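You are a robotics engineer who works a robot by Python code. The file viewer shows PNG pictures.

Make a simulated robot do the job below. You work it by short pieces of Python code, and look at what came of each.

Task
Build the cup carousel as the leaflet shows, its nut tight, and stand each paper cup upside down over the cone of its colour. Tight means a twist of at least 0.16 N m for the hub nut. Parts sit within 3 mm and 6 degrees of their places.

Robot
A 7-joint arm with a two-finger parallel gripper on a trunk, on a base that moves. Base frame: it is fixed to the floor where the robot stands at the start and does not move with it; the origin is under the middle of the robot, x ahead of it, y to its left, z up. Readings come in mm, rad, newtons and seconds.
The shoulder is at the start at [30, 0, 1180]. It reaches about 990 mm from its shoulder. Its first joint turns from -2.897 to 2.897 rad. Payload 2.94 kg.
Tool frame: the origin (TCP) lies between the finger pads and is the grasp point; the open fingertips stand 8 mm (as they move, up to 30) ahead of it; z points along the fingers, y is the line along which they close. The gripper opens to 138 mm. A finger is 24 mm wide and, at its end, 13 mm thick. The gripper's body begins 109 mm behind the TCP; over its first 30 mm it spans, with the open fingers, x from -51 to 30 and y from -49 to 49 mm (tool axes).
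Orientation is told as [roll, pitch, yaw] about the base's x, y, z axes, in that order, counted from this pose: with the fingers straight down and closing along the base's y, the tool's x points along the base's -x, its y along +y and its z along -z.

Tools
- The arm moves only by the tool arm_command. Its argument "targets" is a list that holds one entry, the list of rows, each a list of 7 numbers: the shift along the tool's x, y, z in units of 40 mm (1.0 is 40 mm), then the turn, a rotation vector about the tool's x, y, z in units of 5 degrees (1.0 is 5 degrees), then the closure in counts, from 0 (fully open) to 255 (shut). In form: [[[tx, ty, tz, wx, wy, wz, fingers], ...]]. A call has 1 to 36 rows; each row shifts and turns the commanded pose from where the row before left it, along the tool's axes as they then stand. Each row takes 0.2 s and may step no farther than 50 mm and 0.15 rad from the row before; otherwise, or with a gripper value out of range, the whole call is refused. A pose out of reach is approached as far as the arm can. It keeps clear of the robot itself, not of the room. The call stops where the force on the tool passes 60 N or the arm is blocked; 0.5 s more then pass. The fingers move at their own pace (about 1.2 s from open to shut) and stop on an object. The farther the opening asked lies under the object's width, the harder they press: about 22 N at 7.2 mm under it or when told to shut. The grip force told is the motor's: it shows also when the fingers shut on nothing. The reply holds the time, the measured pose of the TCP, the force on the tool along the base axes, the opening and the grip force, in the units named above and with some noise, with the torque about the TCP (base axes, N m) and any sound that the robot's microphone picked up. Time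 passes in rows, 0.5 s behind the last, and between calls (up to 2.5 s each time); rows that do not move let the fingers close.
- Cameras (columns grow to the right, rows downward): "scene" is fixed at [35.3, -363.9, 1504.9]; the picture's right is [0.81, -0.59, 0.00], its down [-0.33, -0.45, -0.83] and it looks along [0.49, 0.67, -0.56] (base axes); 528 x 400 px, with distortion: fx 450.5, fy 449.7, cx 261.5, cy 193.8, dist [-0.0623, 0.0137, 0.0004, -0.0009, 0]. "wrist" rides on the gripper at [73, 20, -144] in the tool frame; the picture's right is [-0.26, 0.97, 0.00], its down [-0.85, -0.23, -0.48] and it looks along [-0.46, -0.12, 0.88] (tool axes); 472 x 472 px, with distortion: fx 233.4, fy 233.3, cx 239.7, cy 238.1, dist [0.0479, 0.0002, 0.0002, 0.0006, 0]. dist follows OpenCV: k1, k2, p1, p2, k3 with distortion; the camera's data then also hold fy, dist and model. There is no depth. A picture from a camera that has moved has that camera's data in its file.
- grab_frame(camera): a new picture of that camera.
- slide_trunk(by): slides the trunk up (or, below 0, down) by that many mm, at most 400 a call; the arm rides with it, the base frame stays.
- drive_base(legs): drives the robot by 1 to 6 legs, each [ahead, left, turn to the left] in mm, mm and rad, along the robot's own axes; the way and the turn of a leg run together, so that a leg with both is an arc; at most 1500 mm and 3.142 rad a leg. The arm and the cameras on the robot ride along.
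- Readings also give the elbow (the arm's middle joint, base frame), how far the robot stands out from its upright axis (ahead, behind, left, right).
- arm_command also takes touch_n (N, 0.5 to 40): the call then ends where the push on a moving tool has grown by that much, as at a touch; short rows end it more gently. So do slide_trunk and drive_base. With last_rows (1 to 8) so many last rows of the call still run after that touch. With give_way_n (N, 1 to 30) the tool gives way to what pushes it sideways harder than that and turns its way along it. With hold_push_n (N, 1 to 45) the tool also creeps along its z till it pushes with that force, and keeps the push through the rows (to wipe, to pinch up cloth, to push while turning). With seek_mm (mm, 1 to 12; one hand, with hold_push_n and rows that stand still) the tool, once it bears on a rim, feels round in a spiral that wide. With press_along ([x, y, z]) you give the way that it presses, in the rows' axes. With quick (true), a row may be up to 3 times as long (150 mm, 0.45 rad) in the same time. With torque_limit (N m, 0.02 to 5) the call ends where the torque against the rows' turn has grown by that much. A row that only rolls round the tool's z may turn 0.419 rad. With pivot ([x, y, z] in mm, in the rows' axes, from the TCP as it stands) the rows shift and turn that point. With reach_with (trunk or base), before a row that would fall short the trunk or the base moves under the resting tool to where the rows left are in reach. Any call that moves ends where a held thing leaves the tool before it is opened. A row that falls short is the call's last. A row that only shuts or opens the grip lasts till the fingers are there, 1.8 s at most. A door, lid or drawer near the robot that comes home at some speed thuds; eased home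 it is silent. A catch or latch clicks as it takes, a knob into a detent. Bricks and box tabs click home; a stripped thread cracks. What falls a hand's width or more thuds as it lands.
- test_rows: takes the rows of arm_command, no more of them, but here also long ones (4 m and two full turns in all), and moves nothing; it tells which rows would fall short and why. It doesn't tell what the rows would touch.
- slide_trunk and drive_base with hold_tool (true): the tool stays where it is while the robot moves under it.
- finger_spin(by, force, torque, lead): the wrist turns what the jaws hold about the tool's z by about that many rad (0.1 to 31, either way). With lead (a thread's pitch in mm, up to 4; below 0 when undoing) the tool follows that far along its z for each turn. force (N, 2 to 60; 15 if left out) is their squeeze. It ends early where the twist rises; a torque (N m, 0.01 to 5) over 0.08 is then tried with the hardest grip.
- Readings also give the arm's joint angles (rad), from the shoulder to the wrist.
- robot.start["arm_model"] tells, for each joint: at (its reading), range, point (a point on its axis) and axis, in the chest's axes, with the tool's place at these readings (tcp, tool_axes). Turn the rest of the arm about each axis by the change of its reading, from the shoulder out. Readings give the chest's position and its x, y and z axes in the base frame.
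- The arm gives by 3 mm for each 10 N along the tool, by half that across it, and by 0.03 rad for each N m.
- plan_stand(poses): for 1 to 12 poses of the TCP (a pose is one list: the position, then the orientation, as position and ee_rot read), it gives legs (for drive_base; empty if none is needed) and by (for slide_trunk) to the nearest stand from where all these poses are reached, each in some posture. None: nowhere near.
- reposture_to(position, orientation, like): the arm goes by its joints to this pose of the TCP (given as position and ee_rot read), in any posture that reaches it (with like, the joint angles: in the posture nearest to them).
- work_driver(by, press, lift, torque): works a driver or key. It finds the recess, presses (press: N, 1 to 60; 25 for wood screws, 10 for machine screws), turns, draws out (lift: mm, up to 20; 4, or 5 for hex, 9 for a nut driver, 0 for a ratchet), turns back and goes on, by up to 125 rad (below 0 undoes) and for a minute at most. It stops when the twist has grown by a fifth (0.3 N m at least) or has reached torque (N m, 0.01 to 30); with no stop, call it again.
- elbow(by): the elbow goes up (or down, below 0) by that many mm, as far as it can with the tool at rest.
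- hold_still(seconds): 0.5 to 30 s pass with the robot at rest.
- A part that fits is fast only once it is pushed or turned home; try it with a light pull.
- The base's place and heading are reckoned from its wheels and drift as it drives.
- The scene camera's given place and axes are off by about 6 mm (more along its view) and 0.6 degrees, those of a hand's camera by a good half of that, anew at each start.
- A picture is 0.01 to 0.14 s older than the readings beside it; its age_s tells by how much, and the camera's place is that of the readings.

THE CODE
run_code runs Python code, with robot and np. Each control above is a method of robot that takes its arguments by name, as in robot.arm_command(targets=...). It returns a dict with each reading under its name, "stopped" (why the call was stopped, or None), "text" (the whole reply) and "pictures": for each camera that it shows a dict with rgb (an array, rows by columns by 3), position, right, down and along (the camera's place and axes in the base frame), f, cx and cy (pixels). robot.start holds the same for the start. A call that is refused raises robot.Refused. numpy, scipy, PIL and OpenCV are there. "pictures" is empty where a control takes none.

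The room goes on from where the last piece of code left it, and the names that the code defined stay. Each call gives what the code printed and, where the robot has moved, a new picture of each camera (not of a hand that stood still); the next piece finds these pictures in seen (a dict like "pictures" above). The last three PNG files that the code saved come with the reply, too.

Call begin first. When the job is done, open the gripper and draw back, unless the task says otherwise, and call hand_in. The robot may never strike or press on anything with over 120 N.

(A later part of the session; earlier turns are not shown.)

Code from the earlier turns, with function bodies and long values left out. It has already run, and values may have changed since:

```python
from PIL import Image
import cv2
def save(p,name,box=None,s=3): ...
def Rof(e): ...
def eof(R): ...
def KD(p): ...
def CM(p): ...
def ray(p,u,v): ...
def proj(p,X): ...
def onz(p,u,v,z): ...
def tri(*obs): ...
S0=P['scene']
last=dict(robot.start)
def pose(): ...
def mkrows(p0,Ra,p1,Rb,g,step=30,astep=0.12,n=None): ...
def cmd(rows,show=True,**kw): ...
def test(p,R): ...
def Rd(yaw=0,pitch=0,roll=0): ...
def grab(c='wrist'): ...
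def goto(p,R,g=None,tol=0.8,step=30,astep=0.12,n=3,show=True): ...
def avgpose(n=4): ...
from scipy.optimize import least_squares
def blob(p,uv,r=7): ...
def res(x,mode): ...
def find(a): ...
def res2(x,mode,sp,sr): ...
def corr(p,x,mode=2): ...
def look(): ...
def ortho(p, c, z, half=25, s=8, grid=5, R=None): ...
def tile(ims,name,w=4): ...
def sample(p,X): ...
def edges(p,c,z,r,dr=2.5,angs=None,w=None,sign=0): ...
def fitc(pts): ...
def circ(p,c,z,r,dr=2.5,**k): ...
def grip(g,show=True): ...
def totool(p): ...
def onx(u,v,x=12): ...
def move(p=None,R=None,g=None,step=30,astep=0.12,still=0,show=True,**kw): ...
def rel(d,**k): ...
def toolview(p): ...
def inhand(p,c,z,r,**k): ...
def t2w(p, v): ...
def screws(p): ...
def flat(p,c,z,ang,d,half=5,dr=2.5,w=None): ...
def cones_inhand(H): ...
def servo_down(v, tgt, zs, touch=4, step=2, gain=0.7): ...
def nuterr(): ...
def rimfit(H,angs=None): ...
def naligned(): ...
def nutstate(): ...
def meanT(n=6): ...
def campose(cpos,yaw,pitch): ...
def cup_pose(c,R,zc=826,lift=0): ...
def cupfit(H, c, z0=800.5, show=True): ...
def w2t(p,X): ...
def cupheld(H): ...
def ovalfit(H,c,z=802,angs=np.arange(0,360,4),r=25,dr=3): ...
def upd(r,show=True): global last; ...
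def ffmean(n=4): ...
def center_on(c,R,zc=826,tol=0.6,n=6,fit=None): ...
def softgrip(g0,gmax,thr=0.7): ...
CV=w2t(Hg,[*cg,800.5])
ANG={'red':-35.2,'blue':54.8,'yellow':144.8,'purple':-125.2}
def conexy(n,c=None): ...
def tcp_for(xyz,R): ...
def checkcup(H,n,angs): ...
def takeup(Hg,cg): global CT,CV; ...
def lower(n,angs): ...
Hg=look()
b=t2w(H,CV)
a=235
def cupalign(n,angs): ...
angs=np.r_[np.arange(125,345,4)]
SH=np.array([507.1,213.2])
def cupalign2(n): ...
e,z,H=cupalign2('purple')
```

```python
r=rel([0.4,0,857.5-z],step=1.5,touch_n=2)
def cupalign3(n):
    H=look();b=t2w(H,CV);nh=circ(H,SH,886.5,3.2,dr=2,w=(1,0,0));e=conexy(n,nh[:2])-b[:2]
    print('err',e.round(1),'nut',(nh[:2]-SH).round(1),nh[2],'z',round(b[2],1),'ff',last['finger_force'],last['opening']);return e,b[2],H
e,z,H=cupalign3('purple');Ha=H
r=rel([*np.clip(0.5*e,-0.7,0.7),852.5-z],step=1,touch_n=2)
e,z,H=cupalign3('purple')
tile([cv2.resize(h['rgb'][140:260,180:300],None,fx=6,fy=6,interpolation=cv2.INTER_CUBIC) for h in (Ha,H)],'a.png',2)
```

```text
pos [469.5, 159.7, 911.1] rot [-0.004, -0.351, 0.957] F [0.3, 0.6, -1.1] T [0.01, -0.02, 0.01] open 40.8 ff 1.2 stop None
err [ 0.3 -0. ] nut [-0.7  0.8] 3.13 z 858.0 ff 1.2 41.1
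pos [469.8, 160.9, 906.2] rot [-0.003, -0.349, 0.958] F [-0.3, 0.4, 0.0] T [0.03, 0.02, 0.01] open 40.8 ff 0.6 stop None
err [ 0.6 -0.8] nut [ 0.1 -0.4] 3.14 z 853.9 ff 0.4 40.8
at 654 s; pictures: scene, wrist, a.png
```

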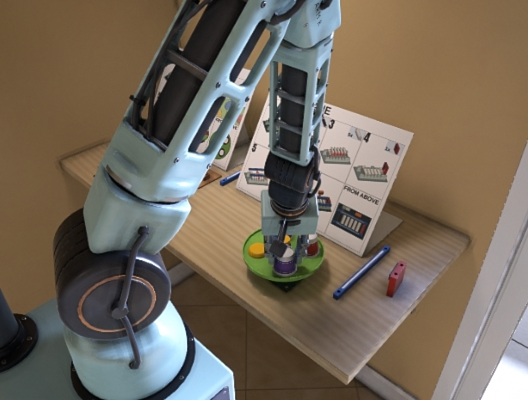

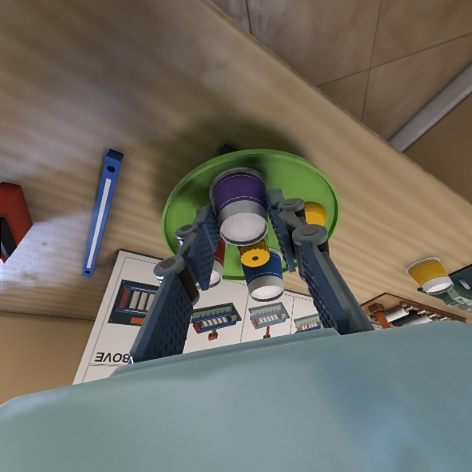

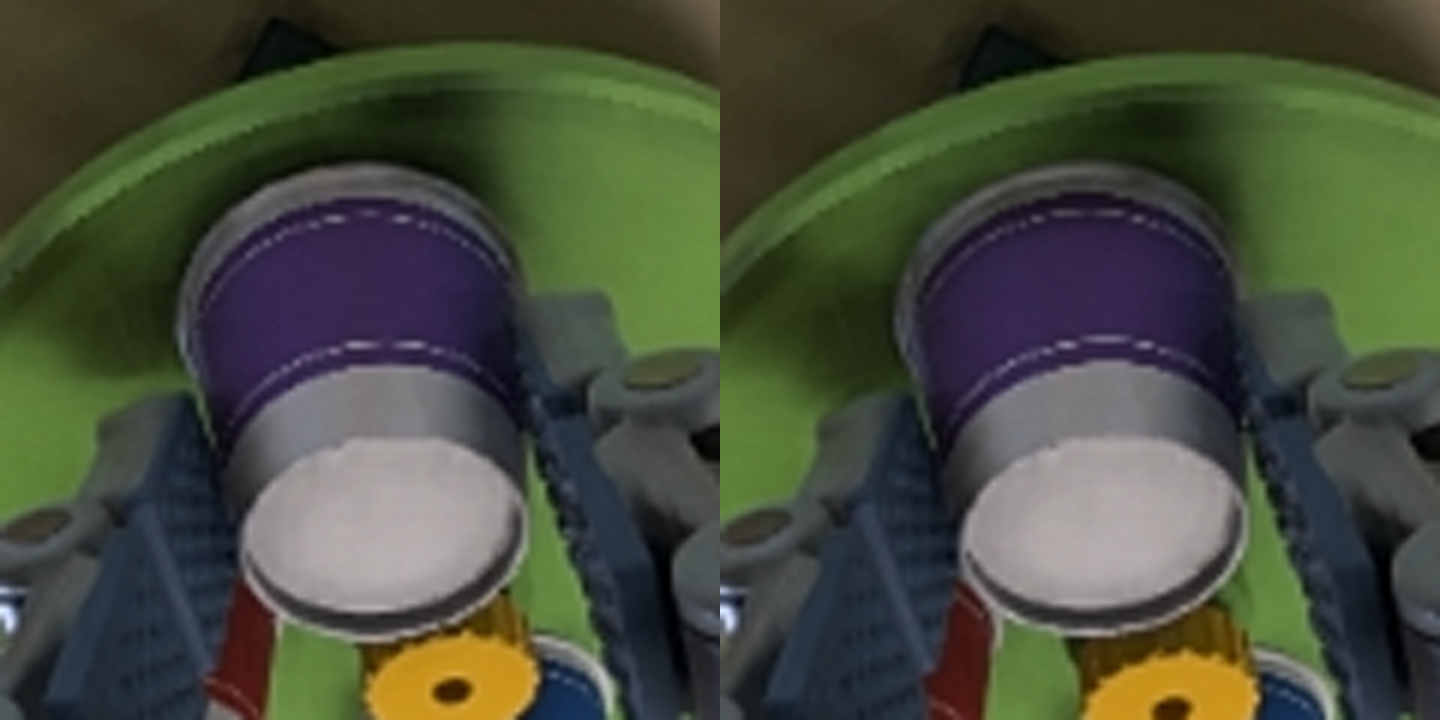

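```python
r=rel([0.2,-0.3,-1.0],step=1,touch_n=2)
grip(158)
rel([-3,-4,75],step=8)
Hp=look()
t=conexy('purple');print('purple',cupfit(Hp,t,852)-t)
Ry=Rd(10)
move([470,250,1000],Ry,step=20,astep=0.08,g=145)
print(test(cup_pose((432,562),Ry),Ry))
move(cup_pose((440,555),Ry,lift=130),Ry,step=25)
goto(cup_pose((432,562),Ry,lift=70),Ry,step=15,n=1)
H=look();print(last['joint angles'],last['elbow'])
tile([ortho(H,(432,562),802,50,6),ortho(Hp,t,853.5,50,6)],'a.png',2)
```

```text
pos [469.2, 159.7, 905.0] rot [-0.003, -0.351, 0.957] F [-0.5, -0.5, 2.0] T [-0.03, 0.0, 0.02] open 40.8 ff 1.3 stop None
pos [469.3, 159.8, 905.0] rot [-0.005, -0.351, 0.957] F [1.6, -0.7, -0.3] T [0.0, -0.02, 0.03] open 51.9 ff 0.1 stop None
pos [466.5, 155.9, 979.7] rot [-0.006, -0.348, 0.957] F [-0.5, -0.7, 0.6] T [0.01, -0.01, 0.04] open 51.9 ff 0.1 stop None
cup [475.59 169.55  25.65   0.09] [475.2 169.2]
purple [-0.84758153  0.04757059]
pos [469.9, 250.1, 1000.5] rot [-0.004, 0.001, 0.179] F [0.1, -0.3, 0.4] T [-0.02, 0.01, 0.02] open 59.0 ff 0.1 stop None
every row is in reach
pos [440.4, 556.2, 984.2] rot [-0.002, 0.006, 0.173] F [0.4, -0.1, 0.2] T [-0.01, 0.01, 0.0] open 59.0 ff 0.1 stop None
pos [432.0, 561.6, 923.5] rot [0.005, -0.002, 0.173] F [-0.1, 0.6, 0.4] T [0.0, 0.01, 0.02] open 59.0 ff 0.1 stop None
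[-0.679, 1.028, 0.365, 1.129, -0.36, 1.038, 1.059] [318.6, 261.5, 1342.9]
at 666 s; pictures: scene, wrist, a.png
```

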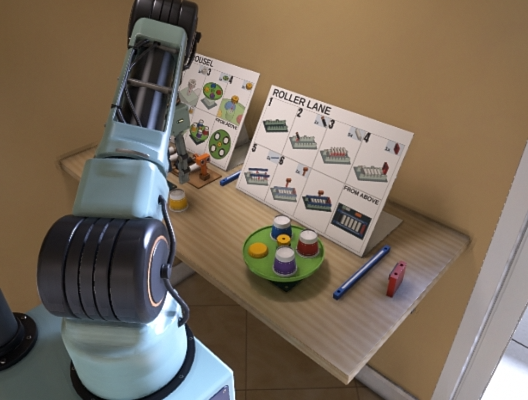

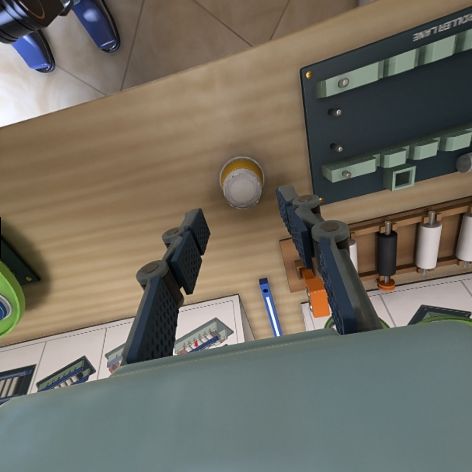

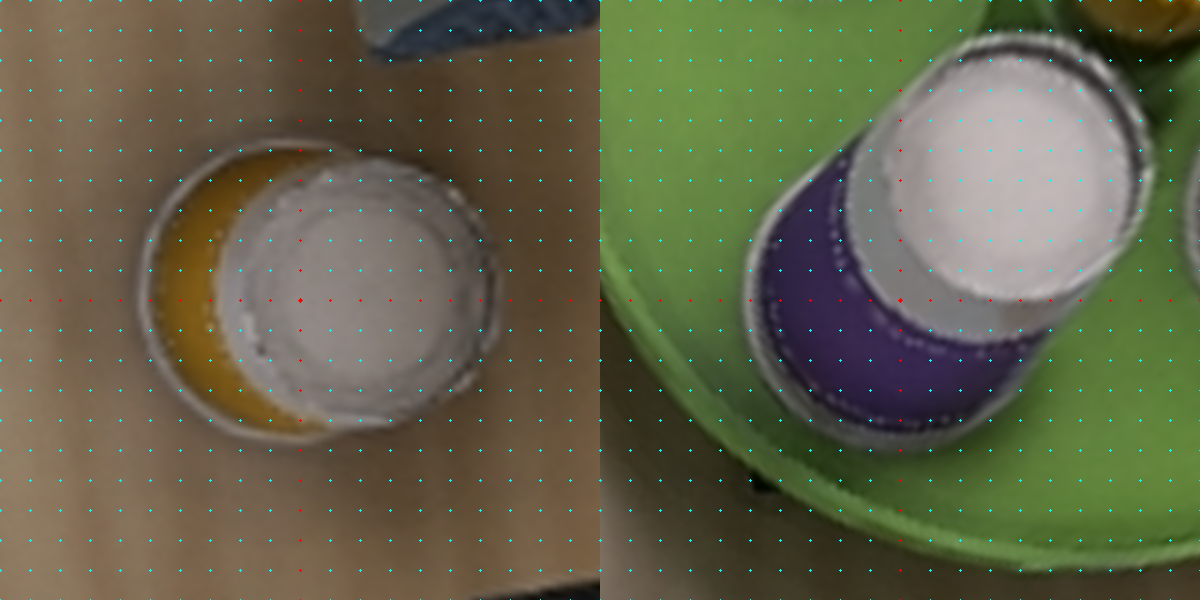

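```python
cr=cupfit(H,(430,563.5))
move(cup_pose(cr,Ry,lift=30),Ry,step=8)
r=move(cup_pose(cr,Ry),Ry,step=4,touch_n=3)
H0,cr=center_on(cr,Ry)
grip(165);ok=softgrip(176,182,thr=0.9)
Hg=look();cg=cupfit(Hg,cr)
if ok: print(takeup(Hg,cg))
```

```text
cup [430.75 563.52  25.68   0.09] [430.2 563.6]
pos [430.7, 564.3, 885.9] rot [0.006, -0.003, 0.183] F [0.1, 0.2, -1.2] T [-0.04, -0.01, 0.01] open 59.0 ff 0.1 stop None
pos [428.6, 564.2, 852.2] rot [-0.007, 0.004, 0.164] F [0.3, -0.5, -0.7] T [-0.03, -0.02, 0.0] open 59.0 ff 0.1 stop None
cup [430.5 564. ] err [ 1.4 -0.6  1.7]
cup [430.1 564. ] err [0.1 0.3 0.5]
pos [430.5, 563.0, 854.4] rot [-0.005, 0.003, 0.168] F [0.5, -0.7, -0.4] T [0.04, 0.04, -0.02] open 48.7 ff 0.1 stop None
176 0.02 42.3
177 0.06 42.4
178 0.42 41.5
179 0.04 41.4
180 1.88 41.48
cup [430.33 564.03  25.45   0.09] [430.1 564. ]
held: bottom [430.7 563.2 808.4] seen off [-0.3  0. ] top far edge off 0.8 open 41.3 2.3
1.57 41.3
True
at 698 s; pictures: scene, wrist
```

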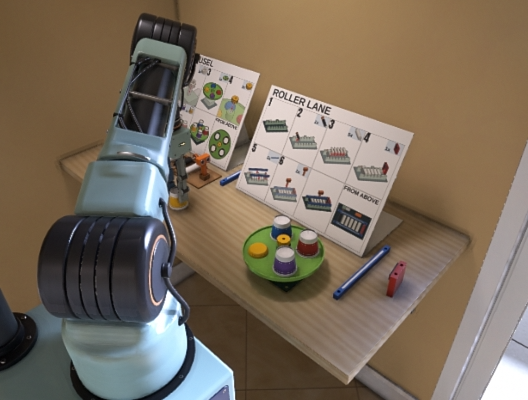

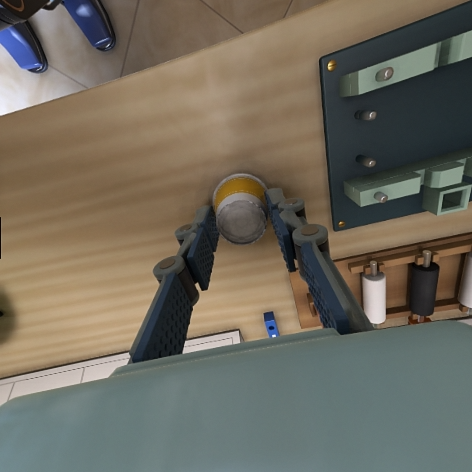

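```python
rel([0,0,110],step=12)
Rp=Rd(-35)
move(tcp_for([440,300,920],Rp),Rp,step=15,astep=0.06)
goto(tcp_for([*conexy('yellow'),910],Rp),Rp,step=10,astep=0.06,n=1)
e,z,H=cupalign2('yellow')
rel([*(0.7*e),880-z],step=4,still=1)
e,z,H=cupalign2('yellow')
save(H,'a.png',(150,100,330,280),5)
```

```text
pos [430.1, 561.3, 970.8] rot [-0.005, 0.003, 0.168] F [1.0, -0.2, -0.4] T [-0.01, 0.0, 0.04] open 41.1 ff 1.6 stop None
pos [439.8, 298.3, 974.9] rot [0.007, -0.002, -0.611] F [0.6, 1.2, 0.0] T [-0.03, 0.0, -0.04] open 41.6 ff 1.7 stop None
pos [461.5, 243.4, 962.8] rot [-0.005, 0.007, -0.61] F [0.5, 0.5, 0.1] T [0.0, -0.02, 0.05] open 41.3 ff 1.8 stop None
err [ 1.6 -0.5] cone seen [-1.  0.] disc foot [-0.  -0.4] nut [ 0.6 -0.3] 4.71 z 909.6 ff 1.7 41.6
pos [464.6, 244.5, 935.1] rot [-0.005, 0.007, -0.61] F [0.4, 0.8, -0.2] T [0.01, 0.01, 0.01] open 41.2 ff 1.5 stop None
err [-1.3 -0.7] cone seen [-0.2 -0.4] disc foot [ 0.6 -0.9] nut [ 0.4 -1.1] 3.23 z 882.3 ff 1.8 41.4
at 710 s; pictures: scene, wrist, a.png
```

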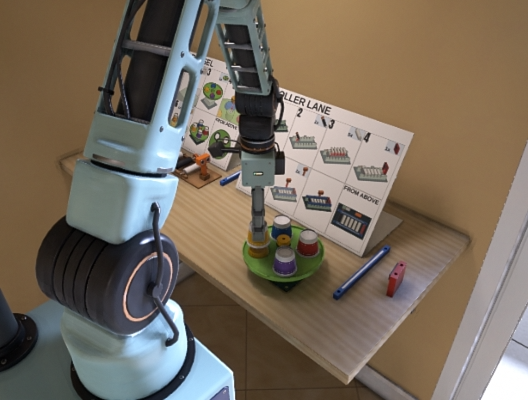

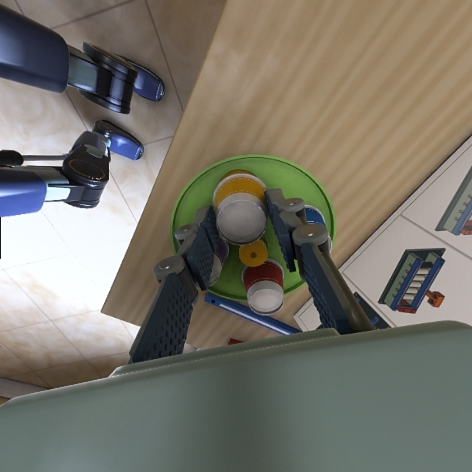

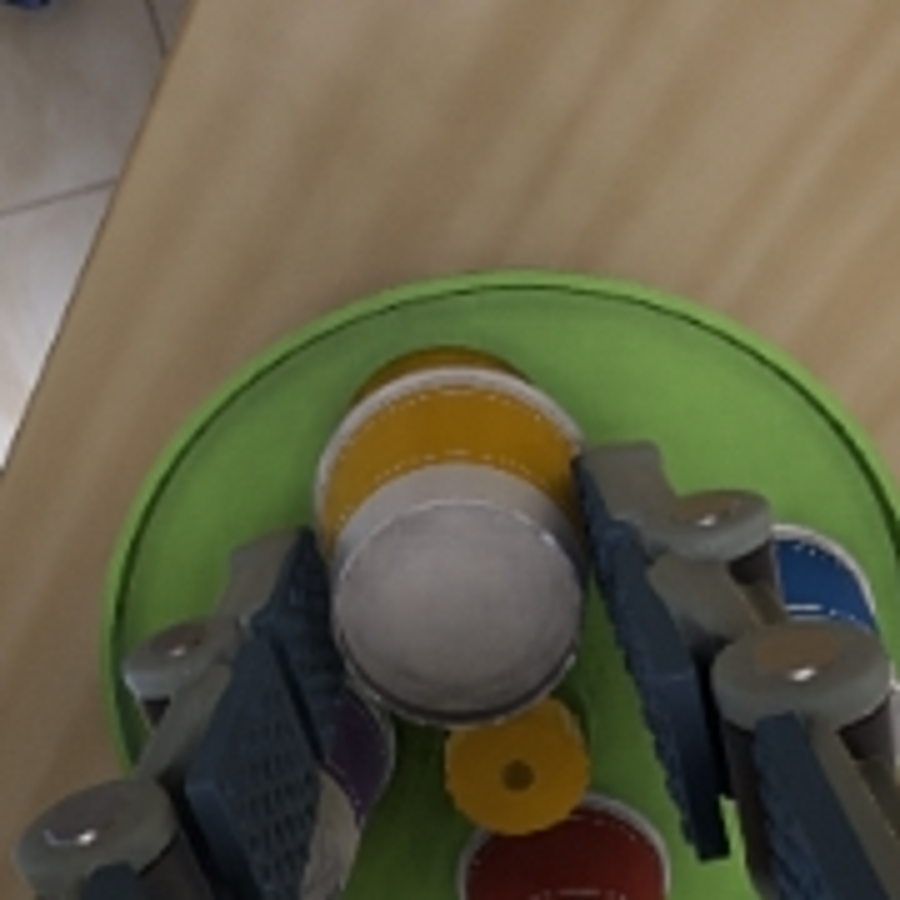

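```python
for zt in (872,866,866,866):
    e,z,H=cupalign3('yellow')
    if z<867.5 and np.linalg.norm(e)<0.8: break
    rel([*np.clip(0.7*e,-1.5,1.5),zt-z],step=4,still=1,show=False)
e,z,H=cupalign3('yellow')
r=rel([*np.clip(0.4*e,-0.7,0.7),857.5-z],step=1.5,touch_n=2)
e,z,H=cupalign3('yellow');Ha=H
r=rel([*np.clip(0.5*e,-0.7,0.7),852.5-z],step=1,touch_n=2)
e,z,H=cupalign3('yellow')
tile([cv2.resize(h['rgb'][140:260,180:300],None,fx=6,fy=6,interpolation=cv2.INTER_CUBIC) for h in (Ha,H)],'a.png',2)
```

```text
err [-0.9 -1.9] nut [ 0.4 -1.1] 3.23 z 882.3 ff 1.4 41.4
err [-0.3  1.3] nut [ 0.5 -0.6] 3.1 z 870.9 ff 1.7 41.1
err [-0.1 -1.2] nut [-0.5  0.2] 3.2 z 867.6 ff 1.8 41.5
err [-0.8  0.9] nut [-0.7 -0.9] 3.14 z 865.3 ff 1.4 41.1
err [ 0.7 -0.5] nut [-0.2 -0.8] 3.17 z 866.9 ff 1.6 41.5
pos [461.1, 243.3, 908.7] rot [-0.005, 0.007, -0.61] F [0.4, 0.1, 0.9] T [0.0, 0.02, 0.01] open 41.5 ff 2.2 stop None
err [ 0.6 -0.2] nut [-0.7  0. ] 3.22 z 856.0 ff 1.7 41.3
pos [462.7, 242.8, 905.1] rot [-0.005, 0.007, -0.61] F [0.5, 0.1, 0.0] T [-0.03, 0.04, -0.03] open 41.3 ff 1.9 stop None
err [0.3 0.2] nut [ 0.6 -0.1] 3.16 z 852.7 ff 1.3 41.3
at 719 s; pictures: scene, wrist, a.png
```

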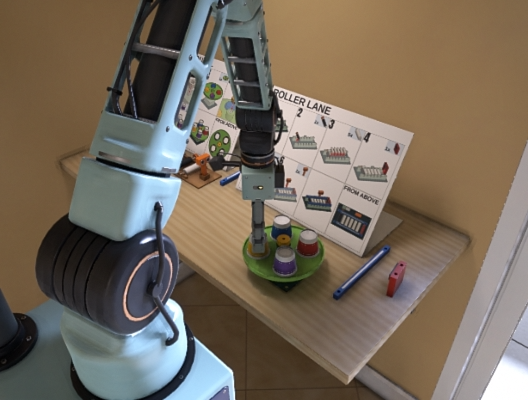

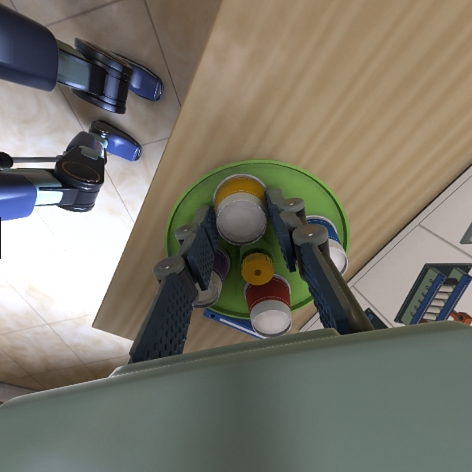

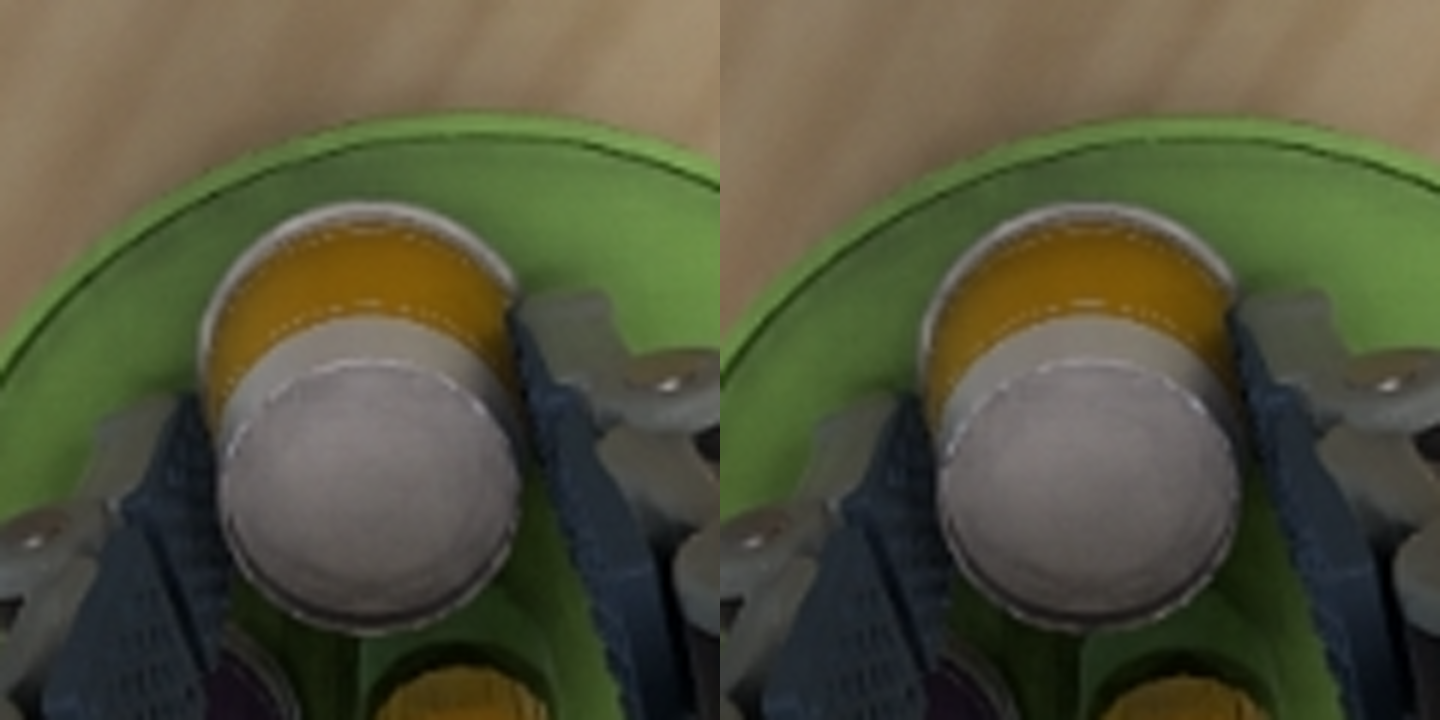

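```python
grip(158)
rel([0,0,85],step=8)
goto([570,200,1000],Rd(10),g=0,n=1)
Hf=look()
full=np.arange(0,360,4)
ims=[checkcup(Hf,n,np.arange(20,340,4)) for n in ANG]
c,dz=rimfit(Hf,angs=np.arange(20,340,4))
for n in ANG:
    t=conexy(n,c);a=np.degrees(np.arctan2(*(Hf['position'][:2]-t)[::-1]))
    print(n,ovalfit(Hf,t,853.5+dz,angs=np.arange(a-100,a+100,4),r=25.2,dr=1.5))
tile([ortho(Hf,c,853.5+dz,110,4,grid=0)],'a.png',1)
goto([430,195,960],Rd(10,-45),n=1)
Hs=look()
Image.fromarray(Hs['rgb']).crop((120,60,360,260)).rotate(180).resize((1200,1000),Image.BICUBIC).save('b.png')
```

```text
pos [462.6, 242.8, 905.1] rot [-0.005, 0.007, -0.61] F [1.1, -0.4, -0.3] T [0.0, 0.01, 0.01] open 52.3 ff 0.2 stop None
pos [463.0, 243.9, 990.2] rot [-0.004, 0.007, -0.61] F [-0.7, -0.3, 0.6] T [-0.01, 0.04, 0.01] open 52.3 ff 0.0 stop None
pos [570.3, 202.1, 1000.2] rot [-0.007, 0.001, 0.173] F [-0.3, -0.2, 0.3] T [0.0, 0.02, -0.03] open 137.7 ff 0.1 stop None
red bottom off [-1.1  1.2] top off [-0.9  1. ] 18.03 dz 0.7
blue bottom off [-1.4 -0.1] top off [-1.5 -0.4] 18.33 dz 0.7
yellow bottom off [-0.5 -0.4] top off [-0.3 -0.7] 18.19 dz 0.7
purple bottom off [0.4 0.6] top off [0.3 0.6] 18.07 dz 0.7
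red [550.56 183.76  25.28   0.09   0.18]
blue [537.87 258.28  25.85   0.05   0.49]
yellow [462.88 244.12  25.08   0.05   0.08]
purple [476.72 170.35  25.15   0.04  -0.08]
EXTRA {'out of reach, approached as far as the arm can': 'row 6 (row 6: joint 4 at its end (1 is at the shoulder); short by 19.0 mm and 0.105 rad)'}
EXTRA {'out of reach, approached as far as the arm can': 'row 1 (row 1: joint 4 at its end (1 is at the shoulder); short by 22.0 mm and 0.105 rad)'}
EXTRA {'out of reach, approached as far as the arm can': 'row 1 (row 1: joint 4 at its end (1 is at the shoulder); short by 22.0 mm and 0.105 rad)'}
pos [470.0, 199.0, 970.9] rot [0.001, -0.569, 0.17] F [0.2, 0.4, -0.5] T [-0.04, -0.01, 0.01] open 137.7 ff 0.0 stop None
at 729 s; pictures: scene, wrist, a.png, b.png
```

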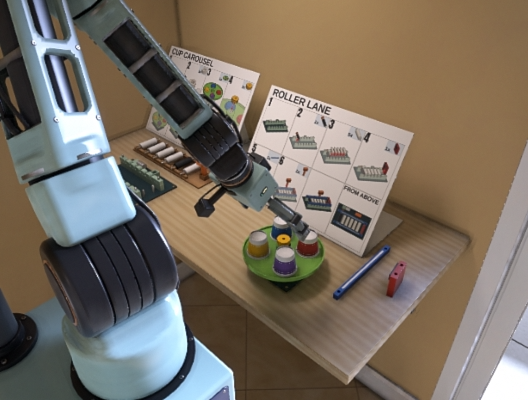

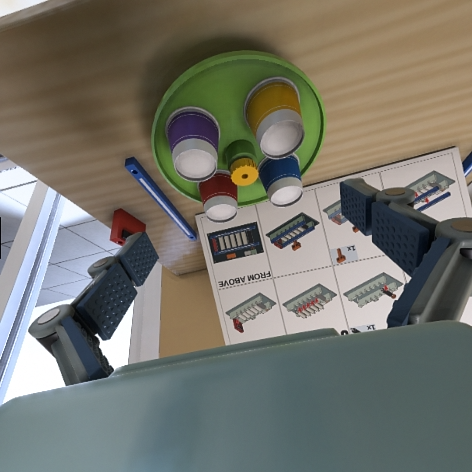

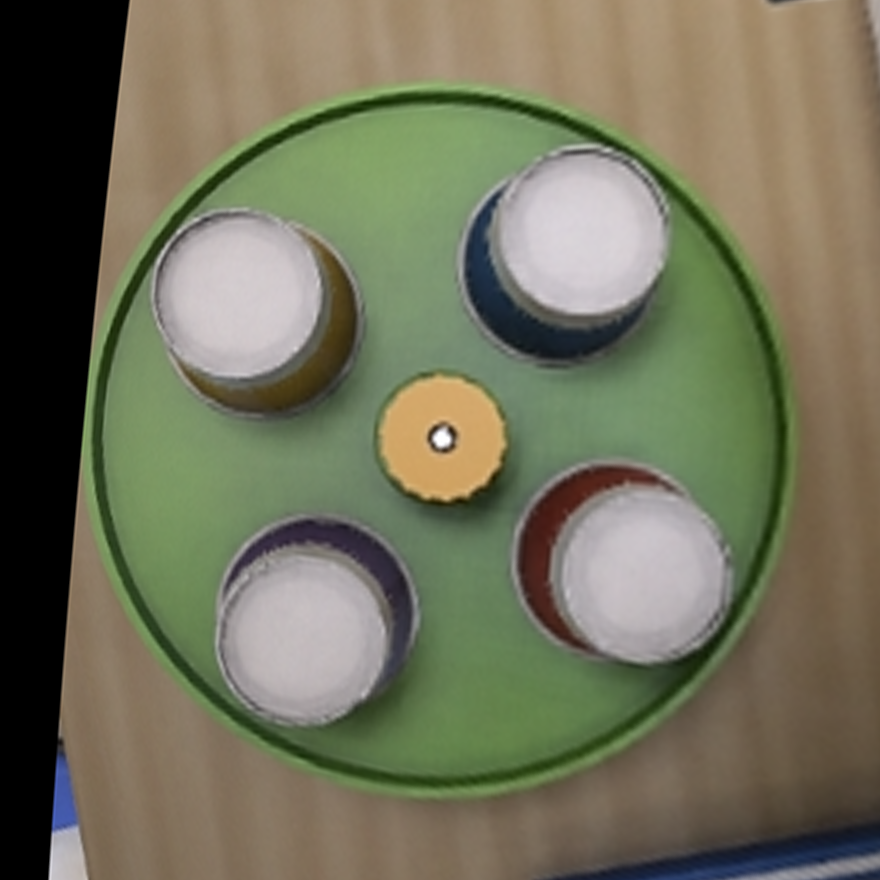

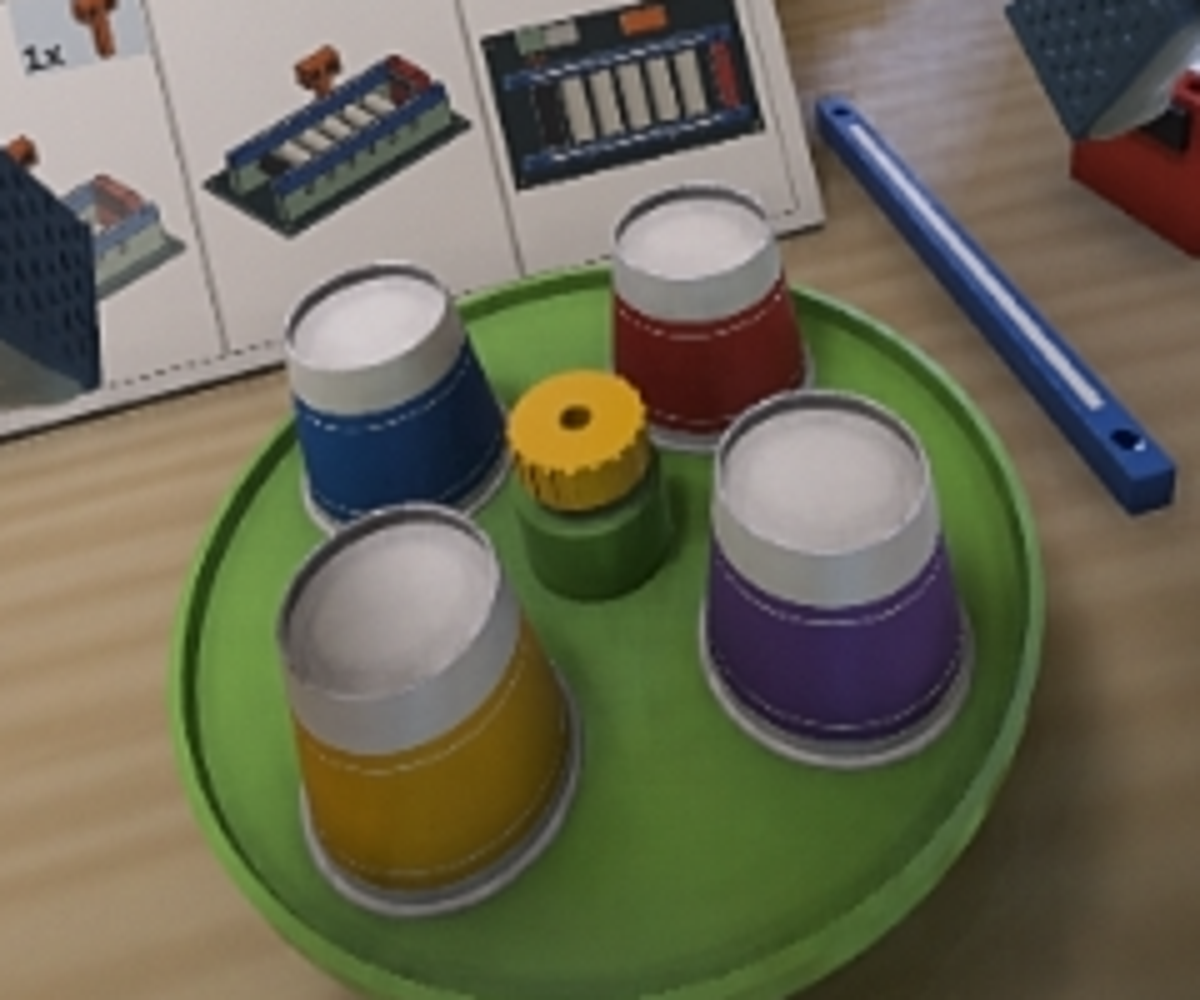

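```python
move([480,150,1080],Rd(10,-10),step=15,astep=0.06)
move([400,-40,1130],Rd(10),step=20)
upd(robot.hold_still(seconds=2))
Sf=grab('scene')
Image.fromarray(np.hstack([S0['rgb'],Sf['rgb']])).resize((1901,720),Image.BICUBIC).save('a.png')
```

```text
pos [476.2, 148.4, 1082.0] rot [0.005, -0.173, 0.179] F [-0.6, -0.3, -0.2] T [-0.01, 0.02, 0.01] open 137.7 ff 0.1 stop None
pos [401.5, -39.8, 1130.4] rot [-0.003, -0.009, 0.174] F [-0.3, -0.6, -0.3] T [0.02, -0.02, 0.03] open 137.7 ff 0.1 stop None
pos [401.0, -39.7, 1130.1] rot [-0.005, -0.009, 0.174] F [-0.4, 1.1, -0.9] T [-0.01, 0.0, -0.02] open 137.7 ff 0.1 stop None
at 736 s; pictures: scene, wrist, a.png
```

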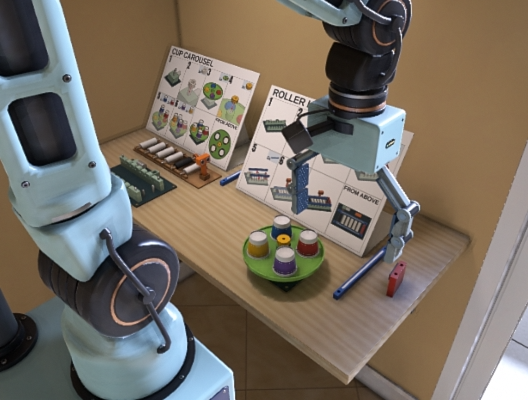

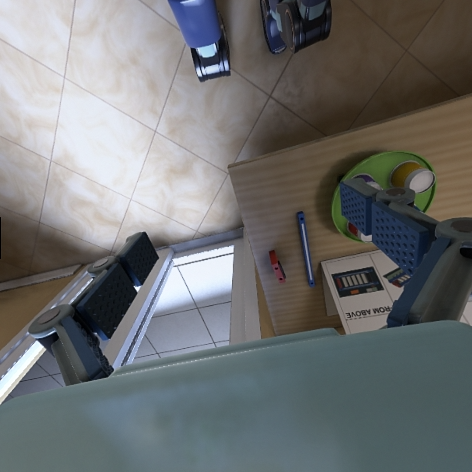

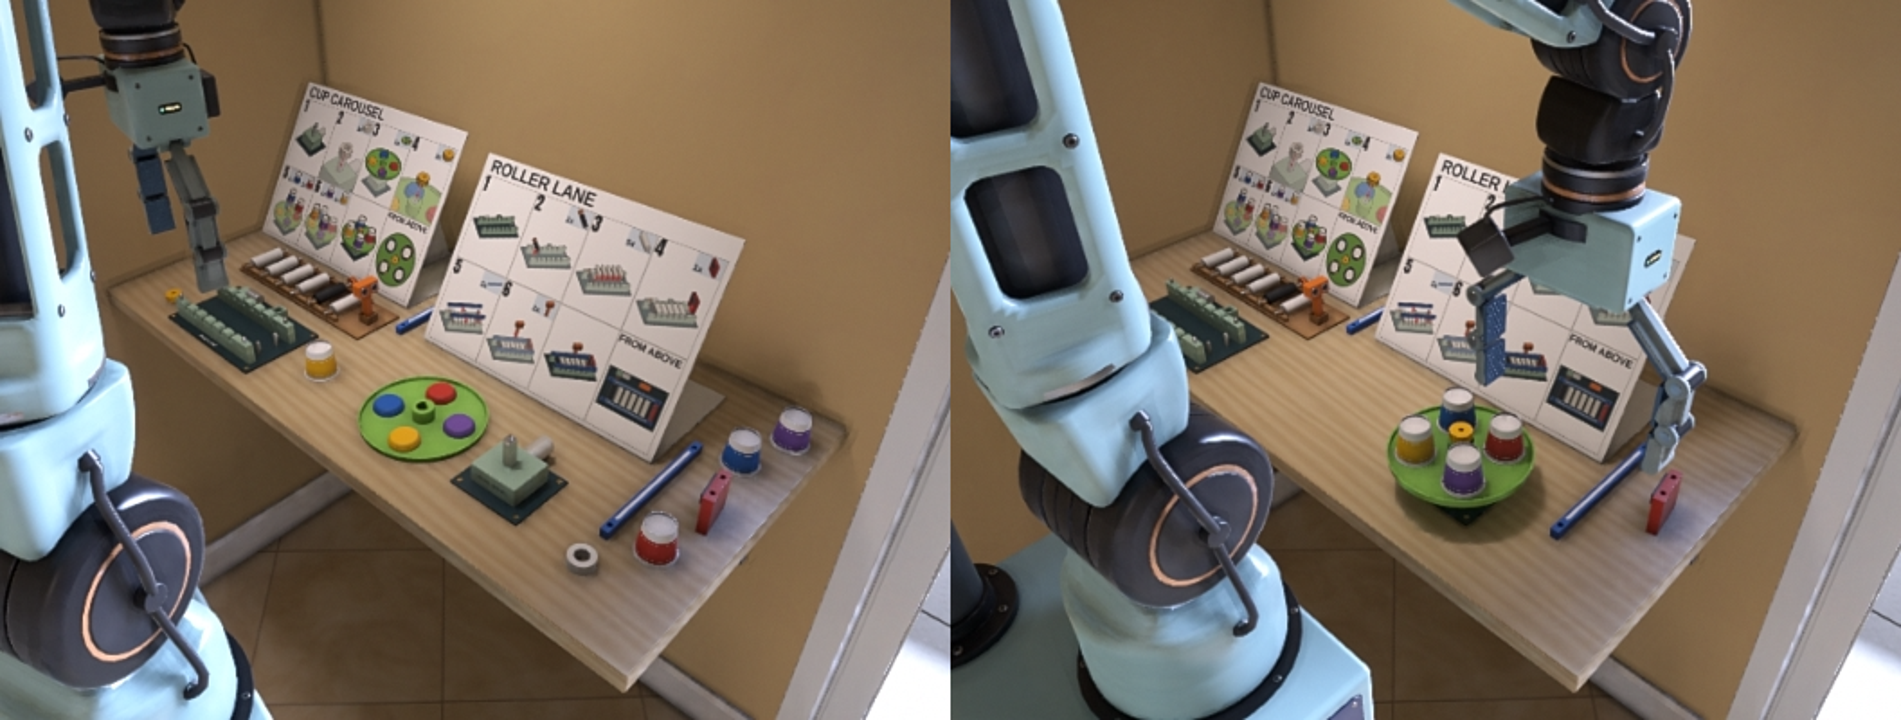

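Request:
hand_in()

```text
Handed in.
```

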